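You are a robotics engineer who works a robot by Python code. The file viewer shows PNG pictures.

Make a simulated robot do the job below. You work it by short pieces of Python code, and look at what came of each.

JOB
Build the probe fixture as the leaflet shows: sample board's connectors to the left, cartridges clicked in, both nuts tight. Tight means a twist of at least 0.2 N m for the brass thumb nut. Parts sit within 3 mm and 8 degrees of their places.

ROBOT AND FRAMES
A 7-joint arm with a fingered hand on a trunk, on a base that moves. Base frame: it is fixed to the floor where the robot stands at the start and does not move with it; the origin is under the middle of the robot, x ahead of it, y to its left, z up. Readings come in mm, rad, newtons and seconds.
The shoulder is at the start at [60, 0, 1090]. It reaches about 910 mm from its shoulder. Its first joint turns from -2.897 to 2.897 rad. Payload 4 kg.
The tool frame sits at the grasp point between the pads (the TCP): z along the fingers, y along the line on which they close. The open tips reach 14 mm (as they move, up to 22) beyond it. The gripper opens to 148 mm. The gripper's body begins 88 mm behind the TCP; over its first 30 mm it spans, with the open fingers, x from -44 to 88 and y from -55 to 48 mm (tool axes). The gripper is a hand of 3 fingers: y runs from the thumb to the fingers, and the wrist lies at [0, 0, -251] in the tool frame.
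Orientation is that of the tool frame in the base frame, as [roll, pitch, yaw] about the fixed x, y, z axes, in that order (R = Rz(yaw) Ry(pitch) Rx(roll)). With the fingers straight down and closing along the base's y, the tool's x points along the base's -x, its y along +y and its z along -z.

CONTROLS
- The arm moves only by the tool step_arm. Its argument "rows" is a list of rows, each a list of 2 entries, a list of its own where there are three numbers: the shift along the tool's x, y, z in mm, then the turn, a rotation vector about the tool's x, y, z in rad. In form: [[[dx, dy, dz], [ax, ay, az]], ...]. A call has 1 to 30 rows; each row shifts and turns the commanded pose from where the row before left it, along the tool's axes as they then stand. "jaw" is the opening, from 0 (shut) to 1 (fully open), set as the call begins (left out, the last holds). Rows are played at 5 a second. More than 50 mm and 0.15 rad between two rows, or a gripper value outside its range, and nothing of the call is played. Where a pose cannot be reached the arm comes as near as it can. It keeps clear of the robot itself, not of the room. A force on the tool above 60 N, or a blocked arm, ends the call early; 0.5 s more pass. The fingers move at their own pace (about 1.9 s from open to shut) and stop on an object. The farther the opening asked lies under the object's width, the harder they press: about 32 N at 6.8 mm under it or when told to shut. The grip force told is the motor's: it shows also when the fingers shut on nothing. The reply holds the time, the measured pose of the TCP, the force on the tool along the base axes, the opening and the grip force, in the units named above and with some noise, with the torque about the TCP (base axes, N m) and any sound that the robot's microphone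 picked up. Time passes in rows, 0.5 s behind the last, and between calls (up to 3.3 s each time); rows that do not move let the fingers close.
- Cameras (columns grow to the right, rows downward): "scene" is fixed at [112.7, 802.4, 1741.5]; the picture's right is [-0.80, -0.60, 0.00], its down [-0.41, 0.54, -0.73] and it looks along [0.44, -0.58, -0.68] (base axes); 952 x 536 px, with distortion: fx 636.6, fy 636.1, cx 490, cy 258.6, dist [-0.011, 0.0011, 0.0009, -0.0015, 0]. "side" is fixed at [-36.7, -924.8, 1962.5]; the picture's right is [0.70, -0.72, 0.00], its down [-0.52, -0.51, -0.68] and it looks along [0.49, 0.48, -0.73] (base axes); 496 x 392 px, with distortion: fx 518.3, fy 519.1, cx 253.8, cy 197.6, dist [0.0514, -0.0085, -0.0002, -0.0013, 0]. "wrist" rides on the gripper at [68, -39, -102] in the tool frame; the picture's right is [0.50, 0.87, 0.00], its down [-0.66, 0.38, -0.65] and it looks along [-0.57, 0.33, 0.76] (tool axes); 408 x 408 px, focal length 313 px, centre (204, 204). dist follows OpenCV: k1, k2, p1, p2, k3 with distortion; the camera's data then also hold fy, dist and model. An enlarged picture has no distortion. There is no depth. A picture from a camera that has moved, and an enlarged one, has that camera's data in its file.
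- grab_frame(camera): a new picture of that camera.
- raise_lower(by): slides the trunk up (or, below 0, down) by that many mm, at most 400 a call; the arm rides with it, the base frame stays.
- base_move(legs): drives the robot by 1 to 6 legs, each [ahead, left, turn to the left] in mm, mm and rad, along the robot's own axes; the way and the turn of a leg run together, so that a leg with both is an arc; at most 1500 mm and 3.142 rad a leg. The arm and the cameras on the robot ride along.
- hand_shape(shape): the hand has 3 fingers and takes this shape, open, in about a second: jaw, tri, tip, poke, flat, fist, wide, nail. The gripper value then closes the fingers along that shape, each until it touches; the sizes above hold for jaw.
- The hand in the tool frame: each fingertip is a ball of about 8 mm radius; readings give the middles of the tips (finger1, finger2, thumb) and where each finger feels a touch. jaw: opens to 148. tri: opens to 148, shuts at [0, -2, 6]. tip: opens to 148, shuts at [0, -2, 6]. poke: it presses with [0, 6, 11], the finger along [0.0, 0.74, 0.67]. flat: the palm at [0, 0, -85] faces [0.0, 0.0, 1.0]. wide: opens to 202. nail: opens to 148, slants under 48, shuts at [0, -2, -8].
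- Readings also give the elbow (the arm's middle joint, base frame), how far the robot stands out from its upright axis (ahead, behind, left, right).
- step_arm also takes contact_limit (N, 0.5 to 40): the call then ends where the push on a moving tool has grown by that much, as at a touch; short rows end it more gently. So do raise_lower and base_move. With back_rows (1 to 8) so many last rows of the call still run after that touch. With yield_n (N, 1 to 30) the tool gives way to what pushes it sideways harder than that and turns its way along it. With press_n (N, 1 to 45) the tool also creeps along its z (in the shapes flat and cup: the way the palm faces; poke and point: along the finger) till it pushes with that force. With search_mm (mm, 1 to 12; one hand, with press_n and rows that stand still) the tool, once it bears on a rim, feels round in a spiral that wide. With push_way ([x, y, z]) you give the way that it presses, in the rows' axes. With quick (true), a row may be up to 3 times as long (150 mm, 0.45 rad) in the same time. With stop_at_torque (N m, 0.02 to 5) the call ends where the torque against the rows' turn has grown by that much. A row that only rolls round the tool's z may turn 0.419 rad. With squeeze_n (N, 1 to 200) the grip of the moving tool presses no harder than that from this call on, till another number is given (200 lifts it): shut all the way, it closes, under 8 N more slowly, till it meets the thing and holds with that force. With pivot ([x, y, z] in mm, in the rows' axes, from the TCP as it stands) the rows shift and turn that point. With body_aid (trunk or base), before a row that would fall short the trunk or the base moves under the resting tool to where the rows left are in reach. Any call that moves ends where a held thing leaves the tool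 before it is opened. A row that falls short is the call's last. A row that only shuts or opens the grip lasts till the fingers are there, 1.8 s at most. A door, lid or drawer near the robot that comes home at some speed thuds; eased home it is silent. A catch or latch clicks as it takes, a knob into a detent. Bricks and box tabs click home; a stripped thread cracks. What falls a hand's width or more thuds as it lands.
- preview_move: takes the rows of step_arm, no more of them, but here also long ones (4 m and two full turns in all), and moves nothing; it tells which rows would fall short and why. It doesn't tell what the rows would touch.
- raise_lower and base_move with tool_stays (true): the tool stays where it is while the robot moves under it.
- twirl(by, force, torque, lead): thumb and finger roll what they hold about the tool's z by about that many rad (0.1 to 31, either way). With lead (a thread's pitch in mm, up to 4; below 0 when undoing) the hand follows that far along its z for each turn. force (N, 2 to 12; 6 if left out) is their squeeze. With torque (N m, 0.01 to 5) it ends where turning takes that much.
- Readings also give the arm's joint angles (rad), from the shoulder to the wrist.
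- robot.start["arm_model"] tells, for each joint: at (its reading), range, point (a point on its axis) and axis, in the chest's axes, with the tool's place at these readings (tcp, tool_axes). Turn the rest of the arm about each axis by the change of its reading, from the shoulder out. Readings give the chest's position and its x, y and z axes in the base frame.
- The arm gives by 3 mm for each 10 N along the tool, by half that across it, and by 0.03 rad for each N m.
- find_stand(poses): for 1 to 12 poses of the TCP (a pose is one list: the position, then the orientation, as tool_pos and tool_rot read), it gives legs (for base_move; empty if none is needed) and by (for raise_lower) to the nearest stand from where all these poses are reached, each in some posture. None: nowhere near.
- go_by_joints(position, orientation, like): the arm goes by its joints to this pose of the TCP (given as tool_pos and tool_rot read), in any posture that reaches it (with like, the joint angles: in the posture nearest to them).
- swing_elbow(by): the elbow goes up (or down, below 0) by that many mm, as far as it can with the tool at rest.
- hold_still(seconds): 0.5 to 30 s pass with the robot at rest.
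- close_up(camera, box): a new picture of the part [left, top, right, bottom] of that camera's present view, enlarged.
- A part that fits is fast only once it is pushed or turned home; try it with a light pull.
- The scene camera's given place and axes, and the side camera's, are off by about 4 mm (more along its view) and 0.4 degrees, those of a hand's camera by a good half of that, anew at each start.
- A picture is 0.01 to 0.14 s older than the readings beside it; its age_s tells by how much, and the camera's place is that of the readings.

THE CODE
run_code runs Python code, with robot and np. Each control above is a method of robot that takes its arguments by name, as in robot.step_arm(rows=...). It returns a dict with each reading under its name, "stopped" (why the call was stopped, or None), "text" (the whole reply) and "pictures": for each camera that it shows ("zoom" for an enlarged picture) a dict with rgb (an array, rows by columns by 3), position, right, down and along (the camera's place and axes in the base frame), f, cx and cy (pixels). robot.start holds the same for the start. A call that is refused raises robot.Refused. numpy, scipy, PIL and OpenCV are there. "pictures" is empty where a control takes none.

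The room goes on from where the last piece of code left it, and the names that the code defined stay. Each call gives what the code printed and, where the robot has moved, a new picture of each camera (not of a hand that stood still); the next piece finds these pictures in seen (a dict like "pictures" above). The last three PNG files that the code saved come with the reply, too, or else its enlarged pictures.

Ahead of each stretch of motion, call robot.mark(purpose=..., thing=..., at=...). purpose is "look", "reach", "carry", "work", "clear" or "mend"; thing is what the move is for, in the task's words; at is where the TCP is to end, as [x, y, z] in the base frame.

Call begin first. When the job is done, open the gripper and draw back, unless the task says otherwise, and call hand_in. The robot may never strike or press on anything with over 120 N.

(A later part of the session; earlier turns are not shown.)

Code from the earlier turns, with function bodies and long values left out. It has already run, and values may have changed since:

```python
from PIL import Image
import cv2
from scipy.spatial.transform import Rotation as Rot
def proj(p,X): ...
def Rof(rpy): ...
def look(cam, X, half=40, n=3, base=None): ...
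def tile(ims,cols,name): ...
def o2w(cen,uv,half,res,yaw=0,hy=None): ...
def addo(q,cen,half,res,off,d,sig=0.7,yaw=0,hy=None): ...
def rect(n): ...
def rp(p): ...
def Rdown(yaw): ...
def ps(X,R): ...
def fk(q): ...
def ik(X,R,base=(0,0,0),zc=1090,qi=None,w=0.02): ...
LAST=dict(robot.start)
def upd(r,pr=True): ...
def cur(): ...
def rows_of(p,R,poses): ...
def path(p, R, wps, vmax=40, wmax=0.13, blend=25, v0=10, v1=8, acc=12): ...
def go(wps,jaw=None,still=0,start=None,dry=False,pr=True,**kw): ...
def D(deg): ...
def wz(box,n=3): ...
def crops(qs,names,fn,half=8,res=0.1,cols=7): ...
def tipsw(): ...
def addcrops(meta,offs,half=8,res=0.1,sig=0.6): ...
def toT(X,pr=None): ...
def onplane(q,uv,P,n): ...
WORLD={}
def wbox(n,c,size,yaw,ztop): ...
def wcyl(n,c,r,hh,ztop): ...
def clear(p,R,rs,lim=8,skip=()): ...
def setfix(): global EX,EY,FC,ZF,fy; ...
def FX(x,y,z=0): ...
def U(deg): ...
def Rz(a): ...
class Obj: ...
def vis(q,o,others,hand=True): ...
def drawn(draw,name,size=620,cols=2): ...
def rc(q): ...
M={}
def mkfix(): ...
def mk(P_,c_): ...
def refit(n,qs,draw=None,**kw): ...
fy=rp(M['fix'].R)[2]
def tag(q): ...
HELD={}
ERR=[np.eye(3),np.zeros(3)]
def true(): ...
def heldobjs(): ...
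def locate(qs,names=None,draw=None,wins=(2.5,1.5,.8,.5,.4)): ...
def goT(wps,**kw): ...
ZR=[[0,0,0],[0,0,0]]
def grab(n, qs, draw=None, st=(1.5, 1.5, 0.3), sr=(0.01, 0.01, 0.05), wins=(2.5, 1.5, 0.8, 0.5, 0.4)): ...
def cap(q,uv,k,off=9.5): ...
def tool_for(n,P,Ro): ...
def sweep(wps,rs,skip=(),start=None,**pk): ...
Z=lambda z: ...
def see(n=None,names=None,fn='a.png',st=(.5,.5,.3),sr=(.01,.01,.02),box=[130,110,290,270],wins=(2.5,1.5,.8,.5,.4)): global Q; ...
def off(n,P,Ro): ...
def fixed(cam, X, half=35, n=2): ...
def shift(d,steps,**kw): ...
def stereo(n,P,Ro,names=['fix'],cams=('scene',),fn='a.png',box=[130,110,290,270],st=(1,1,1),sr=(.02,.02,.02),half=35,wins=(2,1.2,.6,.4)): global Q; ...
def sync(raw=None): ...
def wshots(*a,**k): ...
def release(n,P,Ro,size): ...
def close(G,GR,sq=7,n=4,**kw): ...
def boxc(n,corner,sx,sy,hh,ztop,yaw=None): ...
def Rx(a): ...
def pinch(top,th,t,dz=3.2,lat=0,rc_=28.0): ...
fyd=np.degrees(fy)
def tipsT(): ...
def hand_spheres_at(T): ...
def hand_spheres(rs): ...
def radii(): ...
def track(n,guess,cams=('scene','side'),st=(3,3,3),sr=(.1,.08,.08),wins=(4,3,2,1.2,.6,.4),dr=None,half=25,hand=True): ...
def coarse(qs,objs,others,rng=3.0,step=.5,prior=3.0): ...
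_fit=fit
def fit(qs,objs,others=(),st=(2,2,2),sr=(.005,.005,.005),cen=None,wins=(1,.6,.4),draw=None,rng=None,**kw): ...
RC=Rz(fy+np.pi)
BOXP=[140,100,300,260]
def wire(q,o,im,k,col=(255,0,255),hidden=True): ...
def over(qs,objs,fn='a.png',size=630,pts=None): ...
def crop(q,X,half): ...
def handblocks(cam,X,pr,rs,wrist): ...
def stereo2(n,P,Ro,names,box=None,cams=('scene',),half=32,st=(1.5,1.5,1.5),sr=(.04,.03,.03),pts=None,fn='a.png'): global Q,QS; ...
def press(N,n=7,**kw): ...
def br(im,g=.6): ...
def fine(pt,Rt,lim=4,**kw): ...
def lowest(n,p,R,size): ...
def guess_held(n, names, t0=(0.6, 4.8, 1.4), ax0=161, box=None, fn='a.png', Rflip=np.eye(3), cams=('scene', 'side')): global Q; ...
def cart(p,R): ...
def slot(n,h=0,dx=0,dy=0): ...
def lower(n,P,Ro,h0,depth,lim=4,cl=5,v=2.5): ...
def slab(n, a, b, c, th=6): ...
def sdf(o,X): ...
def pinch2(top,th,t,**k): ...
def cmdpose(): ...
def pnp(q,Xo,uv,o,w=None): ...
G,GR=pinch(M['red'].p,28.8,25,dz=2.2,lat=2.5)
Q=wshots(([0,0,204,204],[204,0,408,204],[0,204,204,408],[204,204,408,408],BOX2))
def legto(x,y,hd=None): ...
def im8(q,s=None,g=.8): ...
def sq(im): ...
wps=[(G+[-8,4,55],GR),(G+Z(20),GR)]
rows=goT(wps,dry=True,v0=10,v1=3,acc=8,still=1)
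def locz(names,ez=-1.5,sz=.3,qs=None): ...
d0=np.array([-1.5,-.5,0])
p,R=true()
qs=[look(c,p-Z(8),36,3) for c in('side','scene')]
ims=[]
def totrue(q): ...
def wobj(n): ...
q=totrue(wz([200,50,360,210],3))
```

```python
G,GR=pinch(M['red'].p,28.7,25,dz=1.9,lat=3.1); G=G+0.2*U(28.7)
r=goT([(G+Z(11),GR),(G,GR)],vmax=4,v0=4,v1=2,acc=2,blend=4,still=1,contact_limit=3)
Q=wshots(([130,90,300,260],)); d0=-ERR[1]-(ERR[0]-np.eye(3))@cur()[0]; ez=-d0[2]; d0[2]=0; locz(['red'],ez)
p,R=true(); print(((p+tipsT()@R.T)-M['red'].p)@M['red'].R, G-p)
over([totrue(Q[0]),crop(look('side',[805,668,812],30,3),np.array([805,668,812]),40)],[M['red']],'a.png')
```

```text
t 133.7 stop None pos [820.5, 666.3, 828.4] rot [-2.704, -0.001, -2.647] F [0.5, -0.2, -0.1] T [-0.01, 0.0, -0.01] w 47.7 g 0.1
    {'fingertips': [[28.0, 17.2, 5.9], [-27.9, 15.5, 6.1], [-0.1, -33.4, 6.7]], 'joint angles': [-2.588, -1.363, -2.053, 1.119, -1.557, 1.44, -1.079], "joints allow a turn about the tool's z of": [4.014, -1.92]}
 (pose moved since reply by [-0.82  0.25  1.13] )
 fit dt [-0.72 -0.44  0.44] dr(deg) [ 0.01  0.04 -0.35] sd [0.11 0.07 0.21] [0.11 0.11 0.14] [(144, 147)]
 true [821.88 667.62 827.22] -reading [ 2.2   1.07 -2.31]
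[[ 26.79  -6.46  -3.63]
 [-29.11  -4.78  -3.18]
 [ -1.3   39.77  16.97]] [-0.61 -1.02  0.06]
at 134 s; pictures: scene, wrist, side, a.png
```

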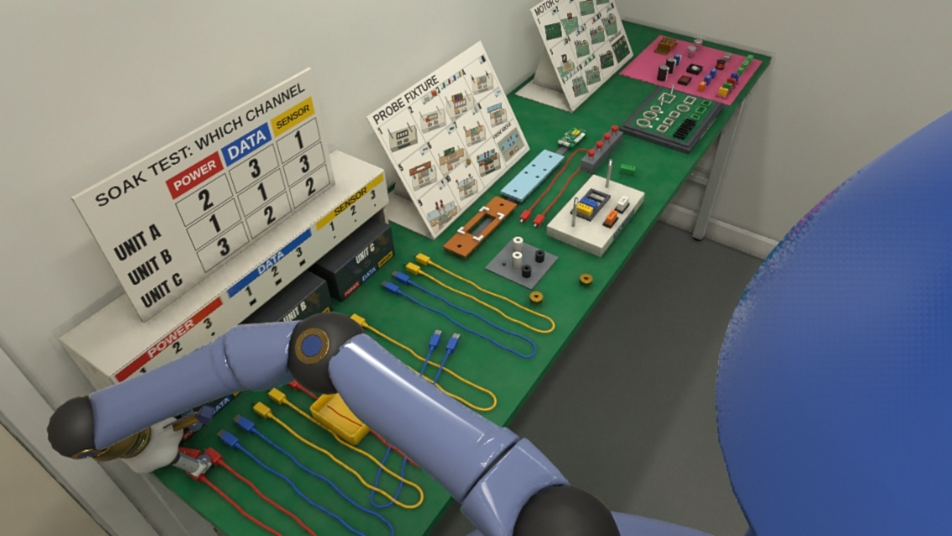

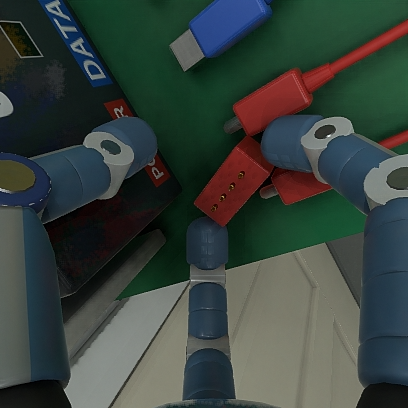

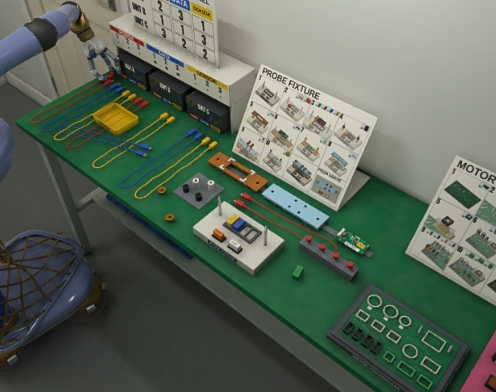

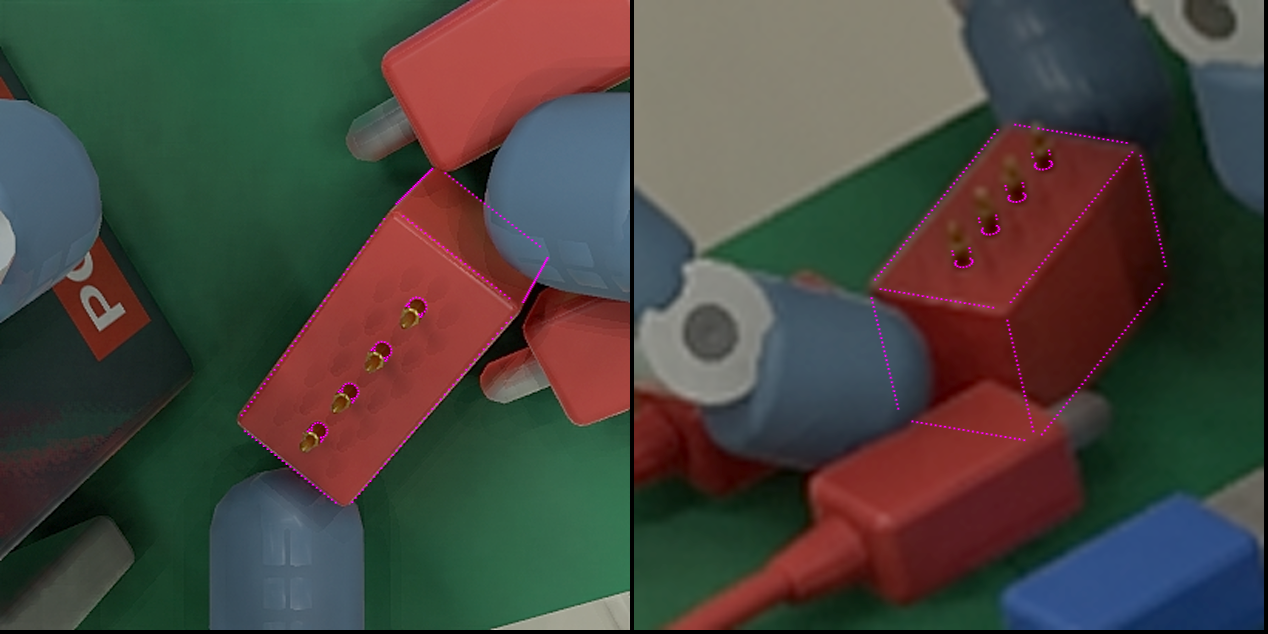

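```python
p,R=true(); G2=G-0.4*U(118.7); rows=rows_of(p,R,[(G2,GR)])+[ZR]*3
r=upd(robot.step_arm(rows=rows,jaw=0.17,squeeze_n=9))
def held_fit(n,box,o0=None,roll=range(-20,21,4),mv=(0,2,1),fn='a.png',cams=()):
    global Q
    Q=wshots([box]); pc,Rc_=cur()
    o0=o0 or M[n].moved(ERR[0].T@(M[n].p-ERR[1]),ERR[0].T@M[n].R); res=[]
    for ang in roll:
        o=o0.moved(o0.p+o0.R@np.array(mv,float),o0.R@Rx(np.radians(ang))); d,s=coarse(Q,[o],[],5,.7,3); res.append((s,ang,o.p+d,o.R))
    res.sort(key=lambda a:-a[0]); print([(round(float(a[0]),2),a[1]) for a in res[:4]])
    HELD[n]=(Rc_.T@(res[0][2]-pc),Rc_.T@res[0][3]); o=heldobjs()[n]
    qs=Q+[crop(fixed(c,ERR[0]@o.p+ERR[1]-Z(8),25,3),o.p-Z(8),32) for c in cams]
    for k in range(2): grab(n,qs,None,st=(.8,.8,.8),sr=(.04,.04,.04),wins=(1,.6,.4,.3))
    over(qs,[heldobjs()[n]],fn); t,Rr=HELD[n]; print((tipsT()-t)@Rr)
held_fit('red',BOXP,mv=(0,4,1.5),cams=('side',))
```

```text
t 134.6 stop None pos [820.1, 666.0, 828.0] rot [-2.705, 0.001, -2.647] F [-1.0, 1.4, -1.2] T [0.03, 0.01, -0.06] w 37.0 g 9.0
    {'mean force': [-0.57, 2.09, -0.68], 'fingertips': [[23.5, 12.8, 5.5], [-24.1, 7.3, 5.7], [0.3, -20.3, 2.4]], 'touch': [[19.1, 11.2, 7.9], [-18.6, 8.9, 4.8], None], 'joint angles': [-2.587, -1.361, -2.053, 1.122, -1.557, 1.438, -1.075], "joints allow a turn about the tool's z of": [4.014, -1.92]}
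 (pose moved since reply by [-0.77  0.28  1.09] )
[(1.9, -4), (1.82, 4), (1.8, -8), (1.8, 0)]
 coarse [ 0.29 -0.57  0.29] 1.91 fit dt [-0.2   0.23  0.05] dr(deg) [ 1.23  0.22 -3.99] sd [0.09 0.06 0.15] [0.32 0.39 0.2 ] [(123, 163), (139, 154)]
 held red [1.29 5.26 3.47] [149.96   1.27   3.66] world [818.81 669.63 821.42] [  -5.2     0.36 -155.21]
 coarse [-0.    0.29 -0.57] 2.68 fit dt [-0.17 -0.13  0.59] dr(deg) [-5.44 -3.61 -1.8 ] sd [0.08 0.05 0.14] [0.46 0.47 0.18] [(130, 139), (131, 154)]
 held red [1.36 5.45 3.36] [156.46   0.95   5.68] world [818.64 669.79 821.44] [   1.23    1.49 -156.9 ]
[[ 22.72  -3.69  -4.36]
 [-25.19  -3.23  -3.51]
 [ -3.59  22.99  11.12]]
at 138 s; pictures: scene, wrist, side, a.png
```

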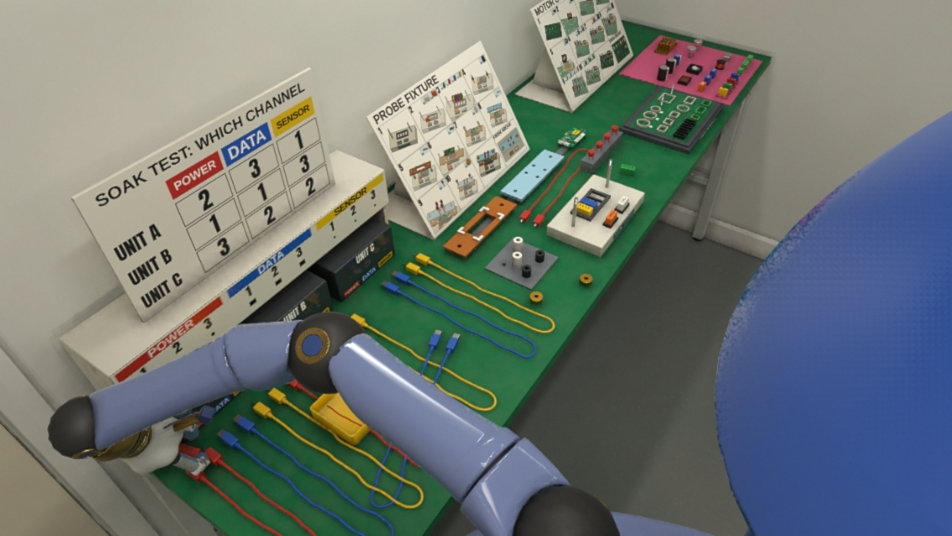

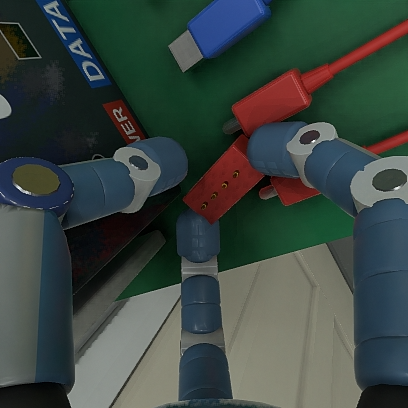

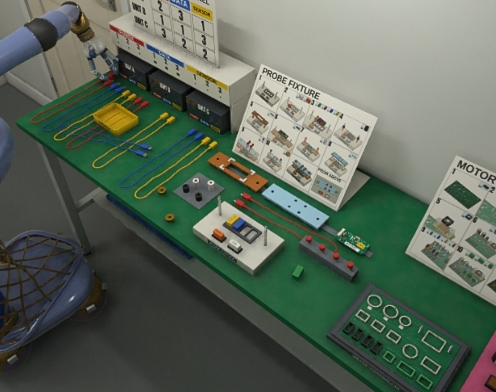

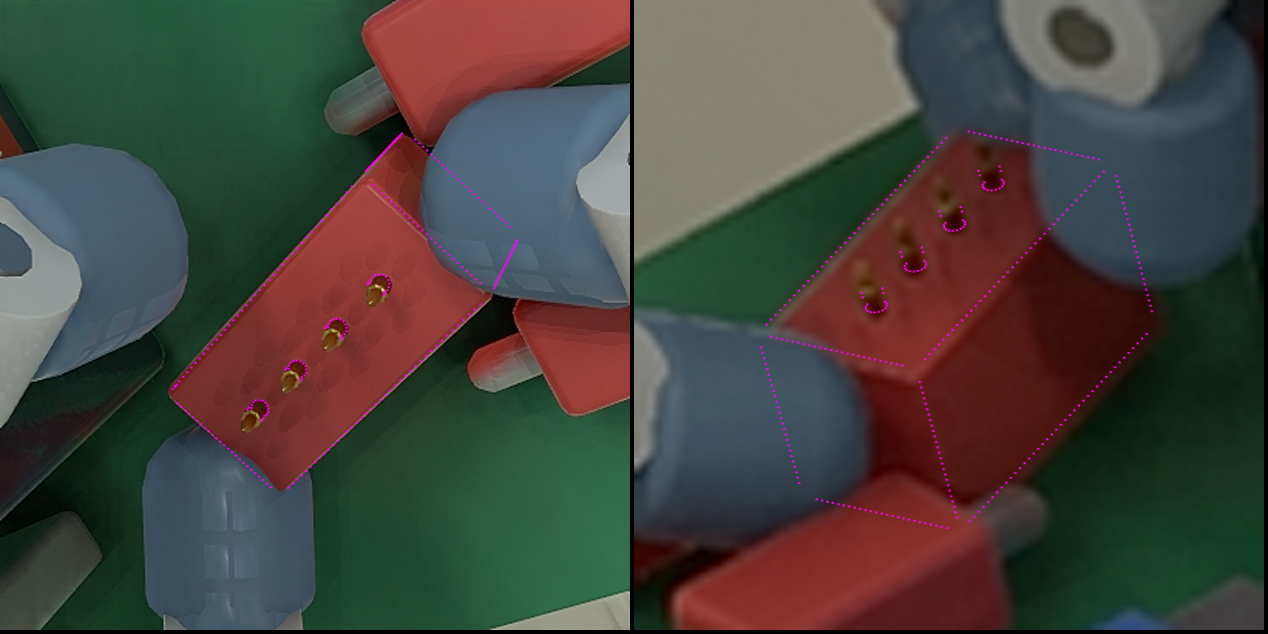

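```python
del WORLD['red']
qi=[-2.3,-1.0,-2.0,1.9,-1.2,1.1,0]
for base in [(208,-276,.446),(206,-240,.446)]:
    print(base)
    for n,X,R in [('slot3',slot('red',10),pinch(slot('red'),fyd,25)[1]),('grn',M['grn'].p+Z(12),pinch(M['grn'].p,17,36)[1]),('b2',M['b2'].p,D(0)),('n2',M['n2'].p,D(0)),('n1',M['n1'].p,D(0)),('op',M['op'].p,D(0)),('board',[812.5,-490.5,815],D(0)),('p4',M['p4'].p,D(0)),('postL',FX(0,85,120),D(0)),('postR',FX(0,-85,120),D(0))]:
        q,e,pts=ik(X,R,base,qi=qi); print('  ',n,q,round(e,1))
p,R=true(); Rt=tool_for('red',slot('red'),RC)[1]
wps=[(p+Z(25)+[-1,1,0],R),(p+Z(75)+[-25,3,0],R),(np.array([572,532,950.]),Rt)]
print(sweep(wps,tipsT())); rows=goT(wps,dry=True,v0=6,acc=9,v1=10)
```

```text
(208, -276, 0.446)
   slot3 [-2.1  -0.85 -2.09  2.21 -1.31  1.21 -0.3 ] 0.0
   grn [-1.87 -0.78 -2.43  2.33 -1.85  1.   -0.48] 0.0
   b2 [-2.49 -1.12 -1.99  1.92 -1.24  1.05 -0.05] 0.0
   n2 [-2.64 -1.12 -2.    1.96 -1.27  1.03  0.15] 0.0
   n1 [-2.36 -1.02 -1.96  2.36 -1.4   0.92  0.29] 0.0
   op [-2.46 -1.29 -2.02  1.37 -1.18  1.21 -0.58] 0.0
   board [-1.8  -1.36 -2.02  1.1  -1.17  1.28 -1.47] 0.0
   p4 [-1.49 -1.23 -1.97  1.43 -1.15  1.25 -1.49] 0.0
   postL [-1.81 -0.95 -1.57  2.16 -1.04  1.25 -0.39] 0.0
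   postR [-1.36 -1.04 -1.54  2.12 -1.09  1.33 -0.83] 0.0
(206, -240, 0.446)
   slot3 [-2.01 -0.82 -2.11  2.23 -1.34  1.17 -0.37] 0.0
   grn [-1.8  -0.77 -2.47  2.29 -1.89  0.94 -0.55] 0.0
   b2 [-2.38 -1.1  -1.99  1.99 -1.25  1.03 -0.09] 0.0
   n2 [-2.54 -1.1  -2.    2.05 -1.29  1.    0.14] 0.0
   n1 [-2.24 -1.   -1.96  2.43 -1.43  0.9   0.23] 0.0
   op [-2.37 -1.28 -2.02  1.42 -1.18  1.2  -0.62] 0.0
   board [-1.81 -1.4  -2.02  0.97 -1.16  1.32 -1.58] 0.0
   p4 [-1.49 -1.26 -1.98  1.31 -1.15  1.28 -1.6 ] 0.0
   postL [-1.69 -0.98 -1.54  2.17 -1.05  1.27 -0.47] 0.0
   postR [-1.3  -1.05 -1.55  2.08 -1.1   1.34 -0.94] 0.0
{'unitA': (9.2, 'th'), 'plugA': (7.3, 'f1'), 'plugB': (5.7, 'f1')}
13 every row is in reach
fingertips at the last pose, as now bent (base frame): [[545.0, 539.0, 943.0], [592.0, 541.0, 944.0], [572.0, 514.0, 958.0]]
at 140 s; pictures: scene, wrist, side
```

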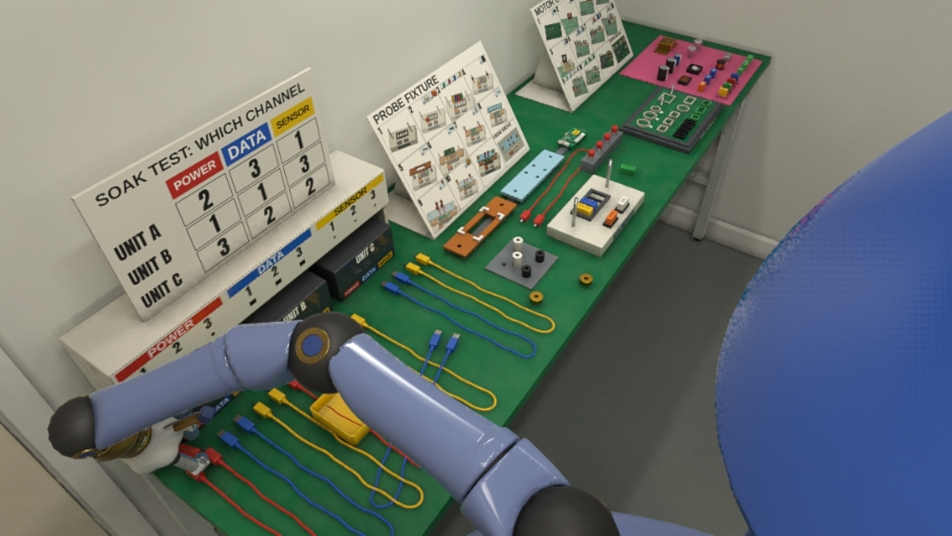

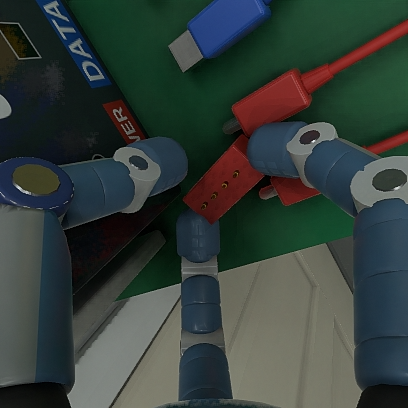

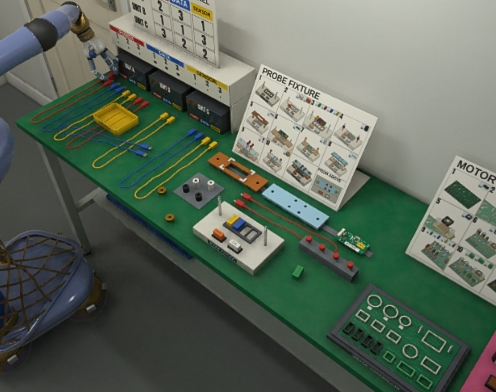

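```python
robot.mark(purpose='carry',thing='red pin block',at=[float(v) for v in tool_for('red',slot('red',2),RC)[0]])
r=goT(wps,v0=6,acc=9,v1=10)
held_fit('red',BOXP,o0=heldobjs()['red'],roll=range(-12,13,4),mv=(0,1,0))
q=look('scene',[800,665,810],50,3); Image.fromarray(im8(q,450)).save('b.png')
```

```text
t 143.0 stop None pos [568.8, 532.4, 951.6] rot [-2.73, -0.023, -2.986] F [0.3, 0.6, -1.3] T [0.0, 0.01, -0.02] w 36.7 g 9.0
    {'fingertips': [[24.4, 9.2, 6.1], [-23.2, 7.9, 5.1], [-0.3, -19.0, 2.0]], 'touch': [[17.4, 8.8, 4.8], [-17.8, 8.1, 4.9], None], 'joint angles': [-1.841, -0.864, -1.681, 2.194, -1.204, 1.475, -0.51], "joints allow a turn about the tool's z of": [3.84, -2.618]}
 (pose moved since reply by [0.5  0.35 0.51] )
[(2.35, 8), (2.32, -12), (2.3, -8), (2.25, 4)]
 coarse [-0. -0. -0.] 2.35 fit dt [-0.52 -0.65  1.53] dr(deg) [3.01 1.88 3.39] sd [0.2  0.04 0.37] [0.2  0.42 0.14] [(155, 166)]
 held red [0.57 3.93 3.76] [161.32   1.1    1.95] world [571.25 534.27 944.68] [   4.9    -1.49 -172.89]
 coarse [-0.   -0.   -0.29] 3.97 fit dt [-1.2  -0.21  2.49] dr(deg) [0.35 1.48 0.39] sd [0.21 0.04 0.38] [0.18 0.45 0.13] [(156, 167)]
 held red [1.83 3.04 1.77] [160.78   2.24   1.  ] world [570.05 534.05 946.88] [   4.37   -2.91 -172.47]
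[[ 22.49  -3.73  -6.82]
 [-25.05  -4.23  -3.96]
 [ -2.52  20.82   7.12]]
at 146 s; pictures: scene, wrist, side, a.png, b.png
```

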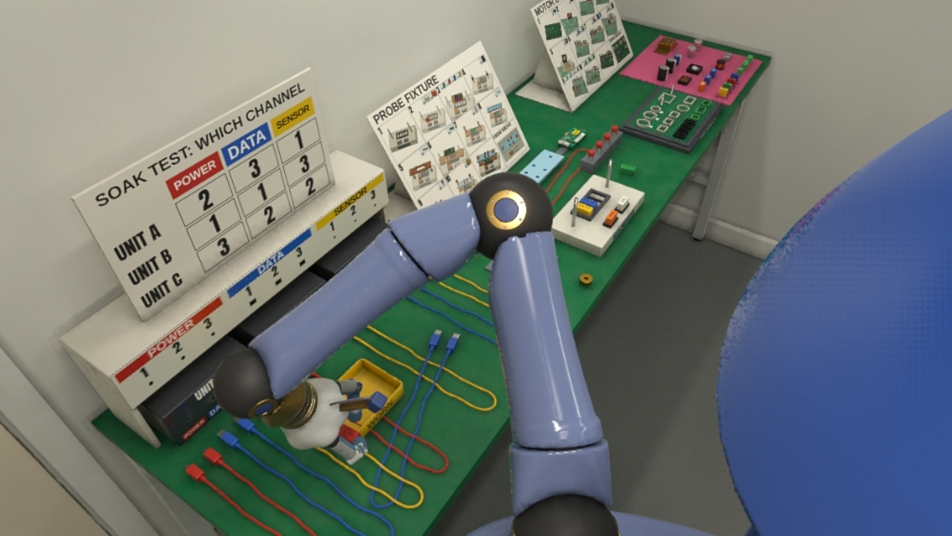

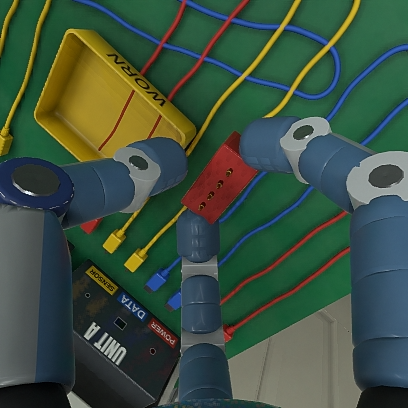

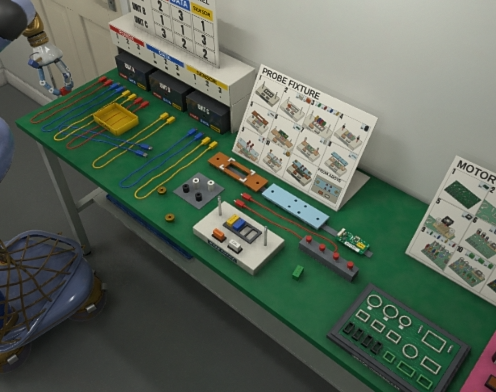

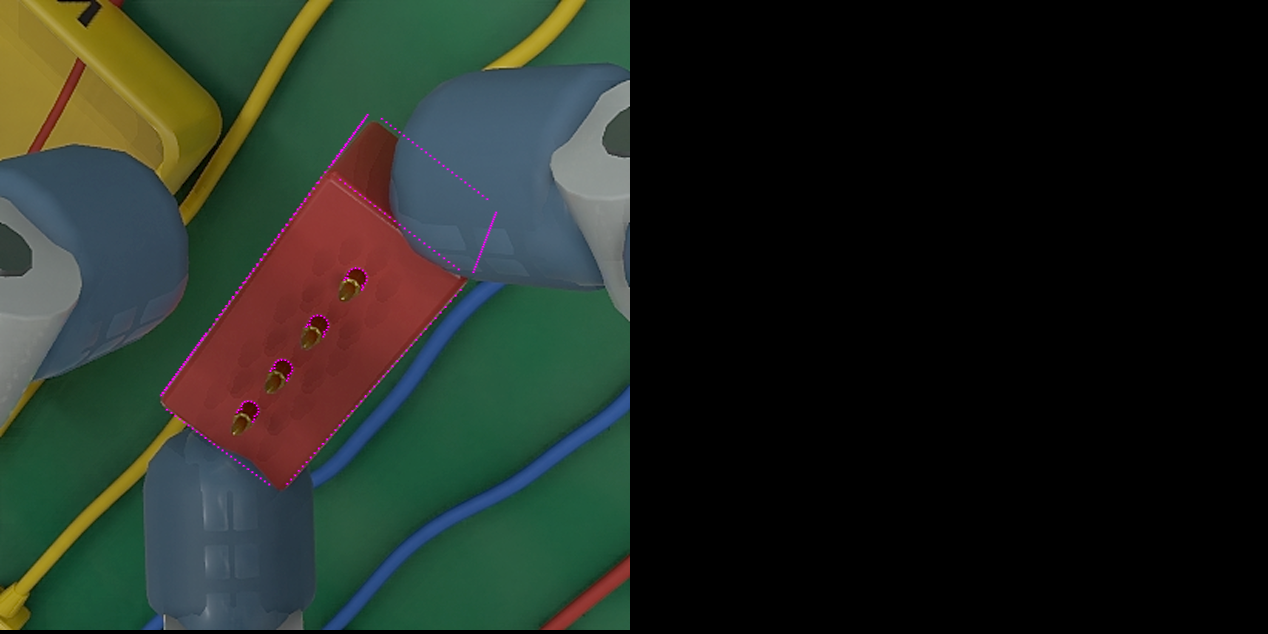

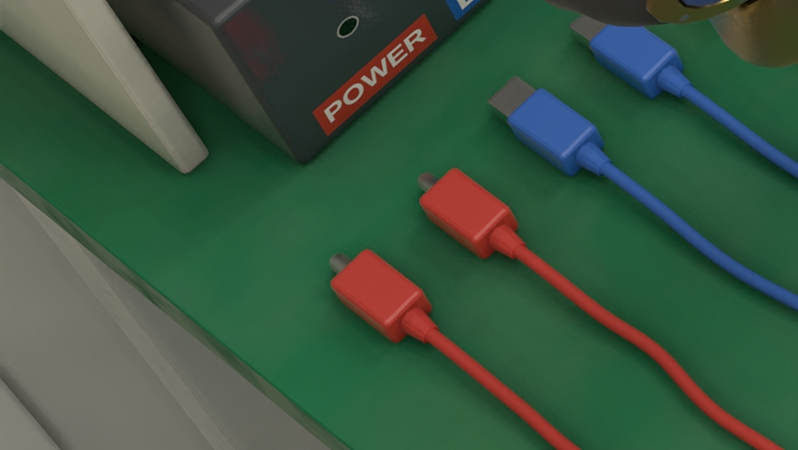

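```python
HELD['red']=(np.array([.6,3.9,3.7]),Rof(np.radians([159.5,1,1.3])))
r=upd(robot.base_move(legs=[legto(207,-272)])); print(LAST['robot x, y, heading'])
ERR[0]=np.eye(3); ERR[1]=np.array([.8,.3,-1.3]); sync()
stereo2('red',slot('red'),RC,['fix','yel','blu','prog','cal'],sr=(.03,.02,.02),cams=('scene','side'))
```

```text
t 153.8 stop None pos [617.8, -263.5, 952.4] rot [-2.73, -0.023, -2.984] F [0.0, -0.3, 0.4] T [0.0, -0.01, 0.03] w 36.7 g 8.9
    {'fingertips': [[24.4, 9.2, 6.1], [-23.2, 7.9, 5.1], [-0.3, -19.0, 2.0]], 'touch': [[17.2, 9.7, 4.6], [-18.7, 7.8, 4.7], None], 'joint angles': [-1.841, -0.864, -1.681, 2.192, -1.203, 1.477, -0.511]}
[209.3, -278.8, 0.453]
 (pose moved since reply by [ 2.16 -0.19 -0.12] )
 coarse [ 1.07 -1.07  0.54] 3.54 fit dt [-0.09  0.51  0.4 ] dr(deg) [-0.18  0.03 -0.2 ] sd [0.15 0.17 0.11] [0.08 0.08 0.03] [(106, 106), (625, 636), (3, 3), (154, 160)]
 true [ 618.79 -263.15  951.45] tilt(deg) [  2.49 -23.24] yaw 9.71
 coarse [ 0.54  0.54 -0.54] 3.26 fit dt [-0.04 -0.24 -0.09] dr(deg) [ 1.02 -0.24  0.6 ] sd [0.05 0.03 0.06] [0.34 0.27 0.15] [(128, 136), (148, 168), (139, 140)]
 held red [0.05 4.35 4.18] [158.54   0.41   0.87] world [ 618.25 -260.87  945.9 ] [   1.92   -1.28 -171.79]
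 part minus target (fixture axes) [ 0.61 -1.35 97.81] rot [-1.97  1.2   4.64]
at 158 s; pictures: scene, wrist, side, a.png
```

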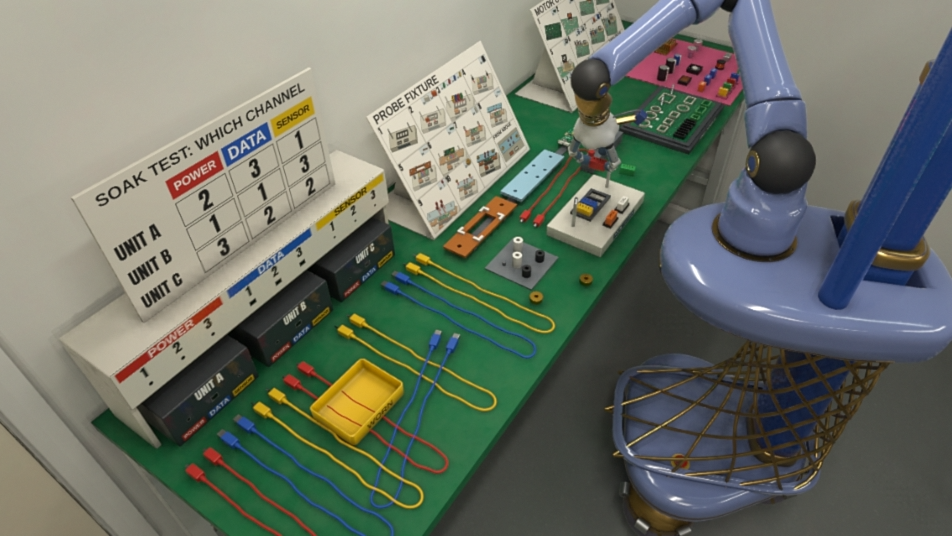

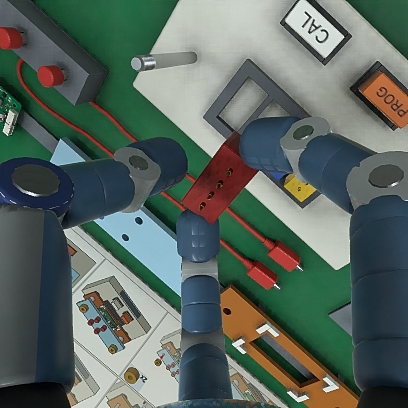

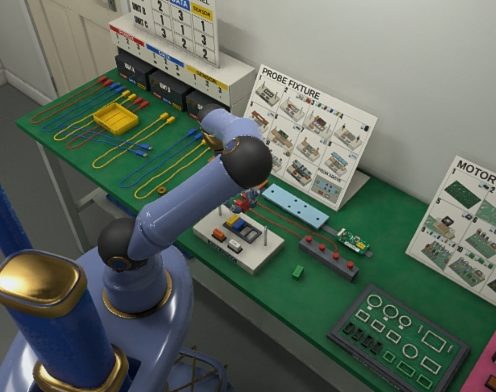

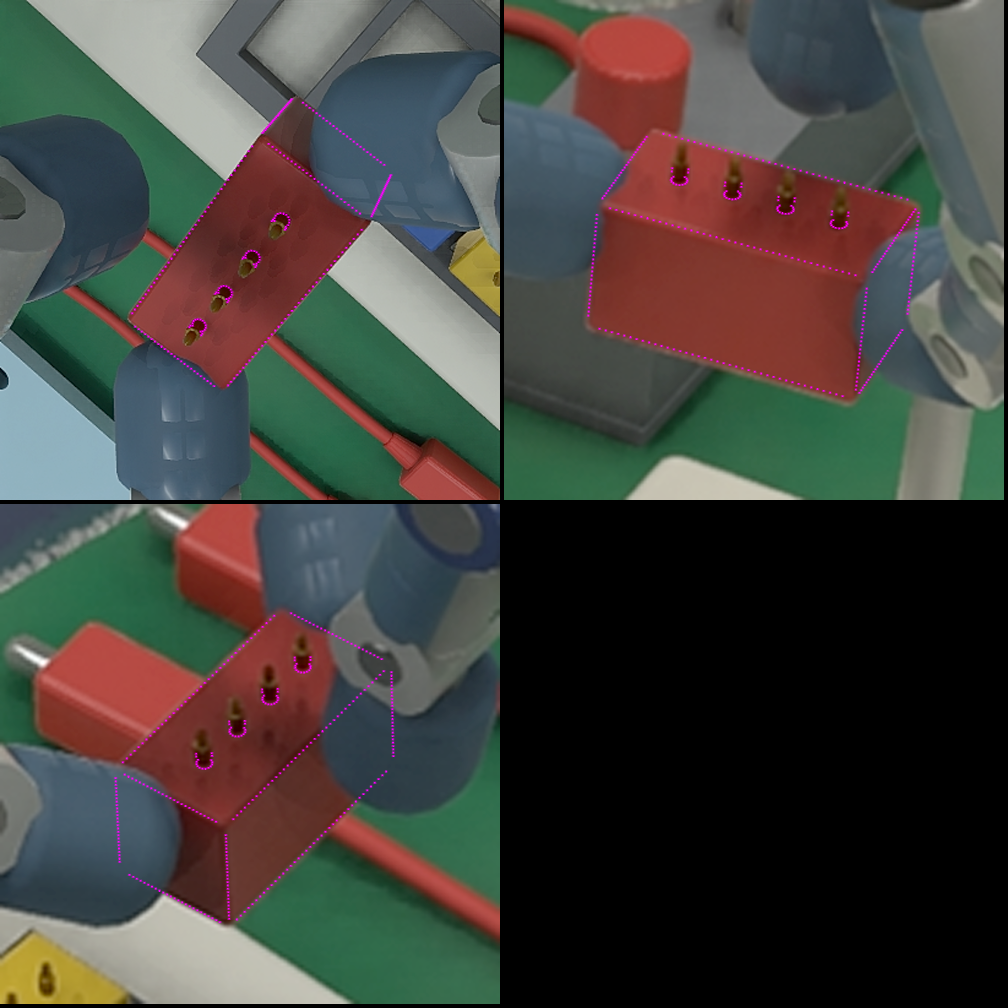

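```python
pt,Rt=tool_for('red',slot('red',9),RC); wps=[(pt+Z(30),Rt),(pt,Rt)]
print(sweep(wps,tipsT()),clear(*tool_for('red',slot('red',2),RC),tipsT(),15),clear(*tool_for('red',slot('red',4),RC),[32.5]*3,15))
r=goT(wps,vmax=25,v0=10,v1=3,acc=6,still=1)
stereo2('red',slot('red'),RC,['fix','yel','blu','prog','cal'],sr=(.015,.015,.015),cams=('scene','side'))
```

```text
{'blu': (5.5, 'f1'), 'frame': (10.5, 'f1')} {'base': (9.5, 'f1'), 'frame': (3.5, 'f1'), 'prog': (13.4, 'f1'), 'blu': (2.9, 'f2')} {'base': (9.3, 'f1'), 'frame': (3.5, 'f2'), 'prog': (10.6, 'f1'), 'blu': (2.5, 'f2')}
t 161.6 stop None pos [616.9, -261.8, 863.2] rot [-2.763, -0.005, -3.06] F [0.1, -0.1, -0.6] T [0.02, 0.01, 0.01] w 36.7 g 9.1
    {'fingertips': [[24.4, 9.2, 6.1], [-23.2, 7.9, 5.1], [-0.3, -19.0, 2.0]], 'touch': [[18.0, 8.4, 5.7], [-18.3, 8.0, 4.6], None], 'joint angles': [-1.948, -0.997, -1.908, 2.229, -1.388, 1.346, -0.311], "joints allow a turn about the tool's z of": [3.491, -2.618]}
 (pose moved since reply by [-0.24 -1.78  0.53] )
 coarse [-1.61 -1.61  1.07] 3.05 fit dt [ 0.29  0.31 -0.13] dr(deg) [-0.17 -0.05 -0.01] sd [0.03 0.03 0.05] [0.06 0.08 0.02] [(163, 174), (262, 265), (222, 223), (260, 275)]
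 true [ 617.97 -262.28  862.79] tilt(deg) [  1.65 -21.41] yaw 4.78
 coarse [-0. -0. -0.] 3.08 fit dt [-0.18 -0.2   0.52] dr(deg) [-0.77  0.52 -0.05] sd [0.05 0.03 0.07] [0.32 0.29 0.16] [(130, 136), (118, 139), (130, 133)]
 held red [0.25 3.99 3.76] [159.27   0.96   0.71] world [ 617.53 -259.97  857.84] [   0.75   -0.73 -176.27]
 part minus target (fixture axes) [-0.06 -0.41  9.75] rot [-0.75  0.73  0.15]
at 166 s; pictures: scene, wrist, side, a.png
```

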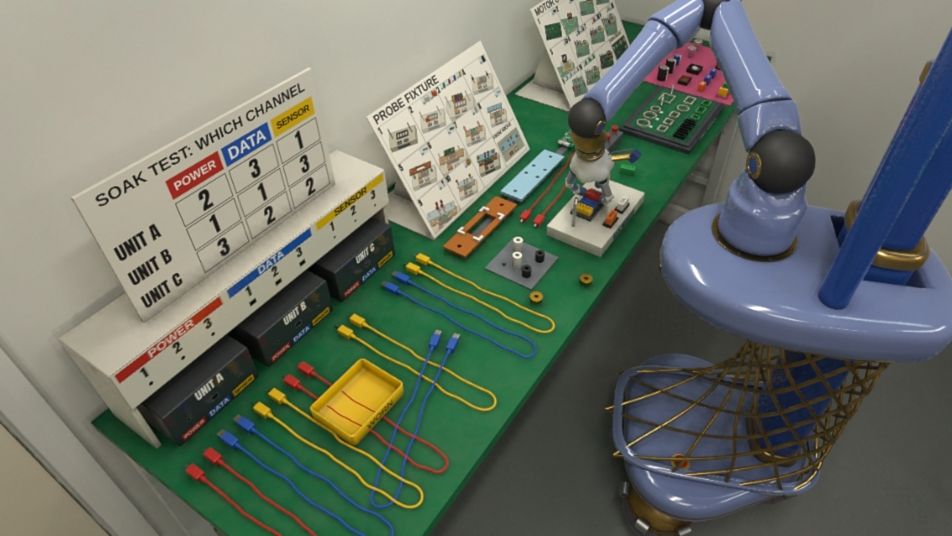

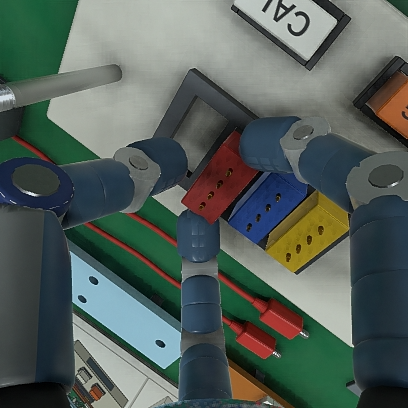

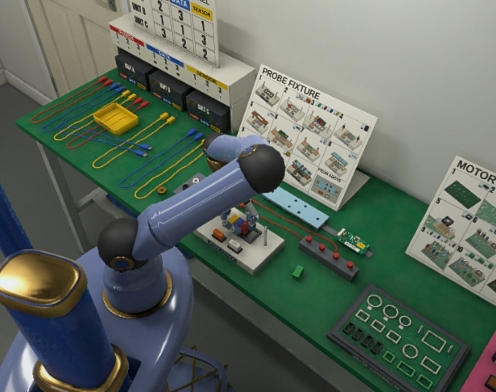

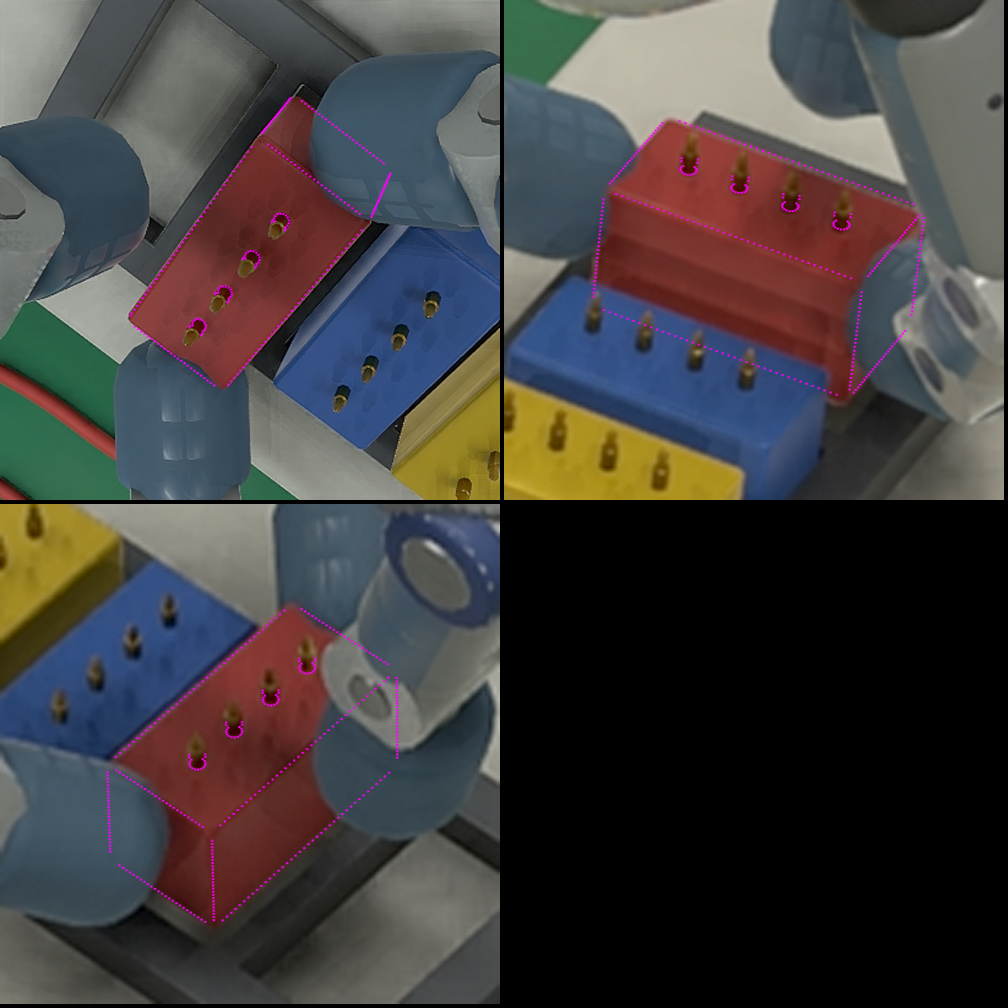

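```python
def tr3(n,guess,wbox_=None,st=(.5,.5,1.5),sr=(.02,.02,.02),cams=('scene','side'),dr=None,half=25):
    o=M[n].moved(*guess); qs=[]
    if wbox_ is not None:
        q=totrue(wz(wbox_,3)); q['pr']=true(); q['rs']=radii(); qs.append(q)
    for c in cams:
        q=look(c,o.p-Z(5),half,3); q['pr']=true(); q['rs']=radii(); qs.append(q)
    oth=[b for k,b in M.items() if k!=n and k not in HELD]+[b.moved(ERR[0]@b.p+ERR[1],ERR[0]@b.R) for k,b in heldobjs().items() if k!=n]
    Rd,t=fit(qs,[o],oth,st=st,sr=sr,wins=(1,.6,.4,.3),draw=dr); o=o.moved(Rd@o.p+t,Rd@o.R); print(' ',n,(o.p-guess[0])@Rz(fy),np.degrees(Rot.from_matrix(Rz(fy).T@o.R@guess[1].T@Rz(fy)).as_rotvec())); return o
dr={}
for n in('yel','blu'): tr3(n,(slot(n),RC),[220,150,360,290],dr=dr)
drawn(dr,'b.png',420,3)
r=lower('red',slot('red'),RC,8.0,6.2,cl=4)
stereo2('red',slot('red'),RC,['fix','yel','blu','prog','cal'],sr=(.015,.015,.015),cams=('scene','side'))
```

```text
coarse [-0.    0.54 -0.  ] 3.56 fit dt [ 0.11 -0.22  0.16] dr(deg) [-0.16  0.23 -0.14] sd [0.04 0.03 0.06] [0.33 0.26 0.17] [(122, 122), (129, 137), (101, 101)]
  yel [0.13 0.31 0.16] [-0.15  0.24 -0.14]
 coarse [-0. -0. -0.] 3.38 fit dt [0.01 0.04 0.46] dr(deg) [ 0.46 -0.01  0.19] sd [0.05 0.03 0.07] [0.44 0.3  0.15] [(114, 129), (134, 147), (95, 97)]
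  blu [0.01 0.04 0.46] [ 0.45 -0.04  0.19]
t 174.7 stop None pos [617.4, -262.8, 855.0] rot [-2.772, 0.012, -3.07] F [-0.2, -0.6, -0.1] T [-0.02, -0.05, -0.01] w 36.7 g 9.1
    {'fingertips': [[24.4, 9.2, 6.1], [-23.2, 7.9, 5.1], [-0.3, -19.0, 2.0]], 'touch': [[17.9, 9.1, 5.2], [-17.8, 8.5, 4.2], None], 'joint angles': [-1.948, -1.009, -1.923, 2.239, -1.415, 1.326, -0.281], "joints allow a turn about the tool's z of": [3.316, -2.618]}
 (pose moved since reply by [ 0.32 -0.19  0.34] )
 coarse [-0.54 -1.07  0.54] 2.99 fit dt [ 0.32 -0.14  0.02] dr(deg) [-0.12  0.03 -0.06] sd [0.02 0.02 0.05] [0.06 0.08 0.02] [(153, 164), (234, 236), (247, 249), (249, 262)]
 true [ 617.94 -261.78  854.79] tilt(deg) [  2.29 -20.84] yaw 3.95
 coarse [-0. -0. -0.] 3.08 fit dt [-0.23 -0.18  0.09] dr(deg) [-0.16  0.13  0.06] sd [0.06 0.03 0.07] [0.39 0.31 0.15] [(131, 134), (108, 125), (108, 109)]
 held red [0.49 3.8  3.73] [159.42   1.06   0.6 ] world [ 617.36 -259.61  849.94] [   0.36    0.04 -176.68]
 part minus target (fixture axes) [-0.2  -0.03  1.86] rot [-0.36 -0.04 -0.26]
at 179 s; pictures: scene, wrist, side, b.png, a.png
```

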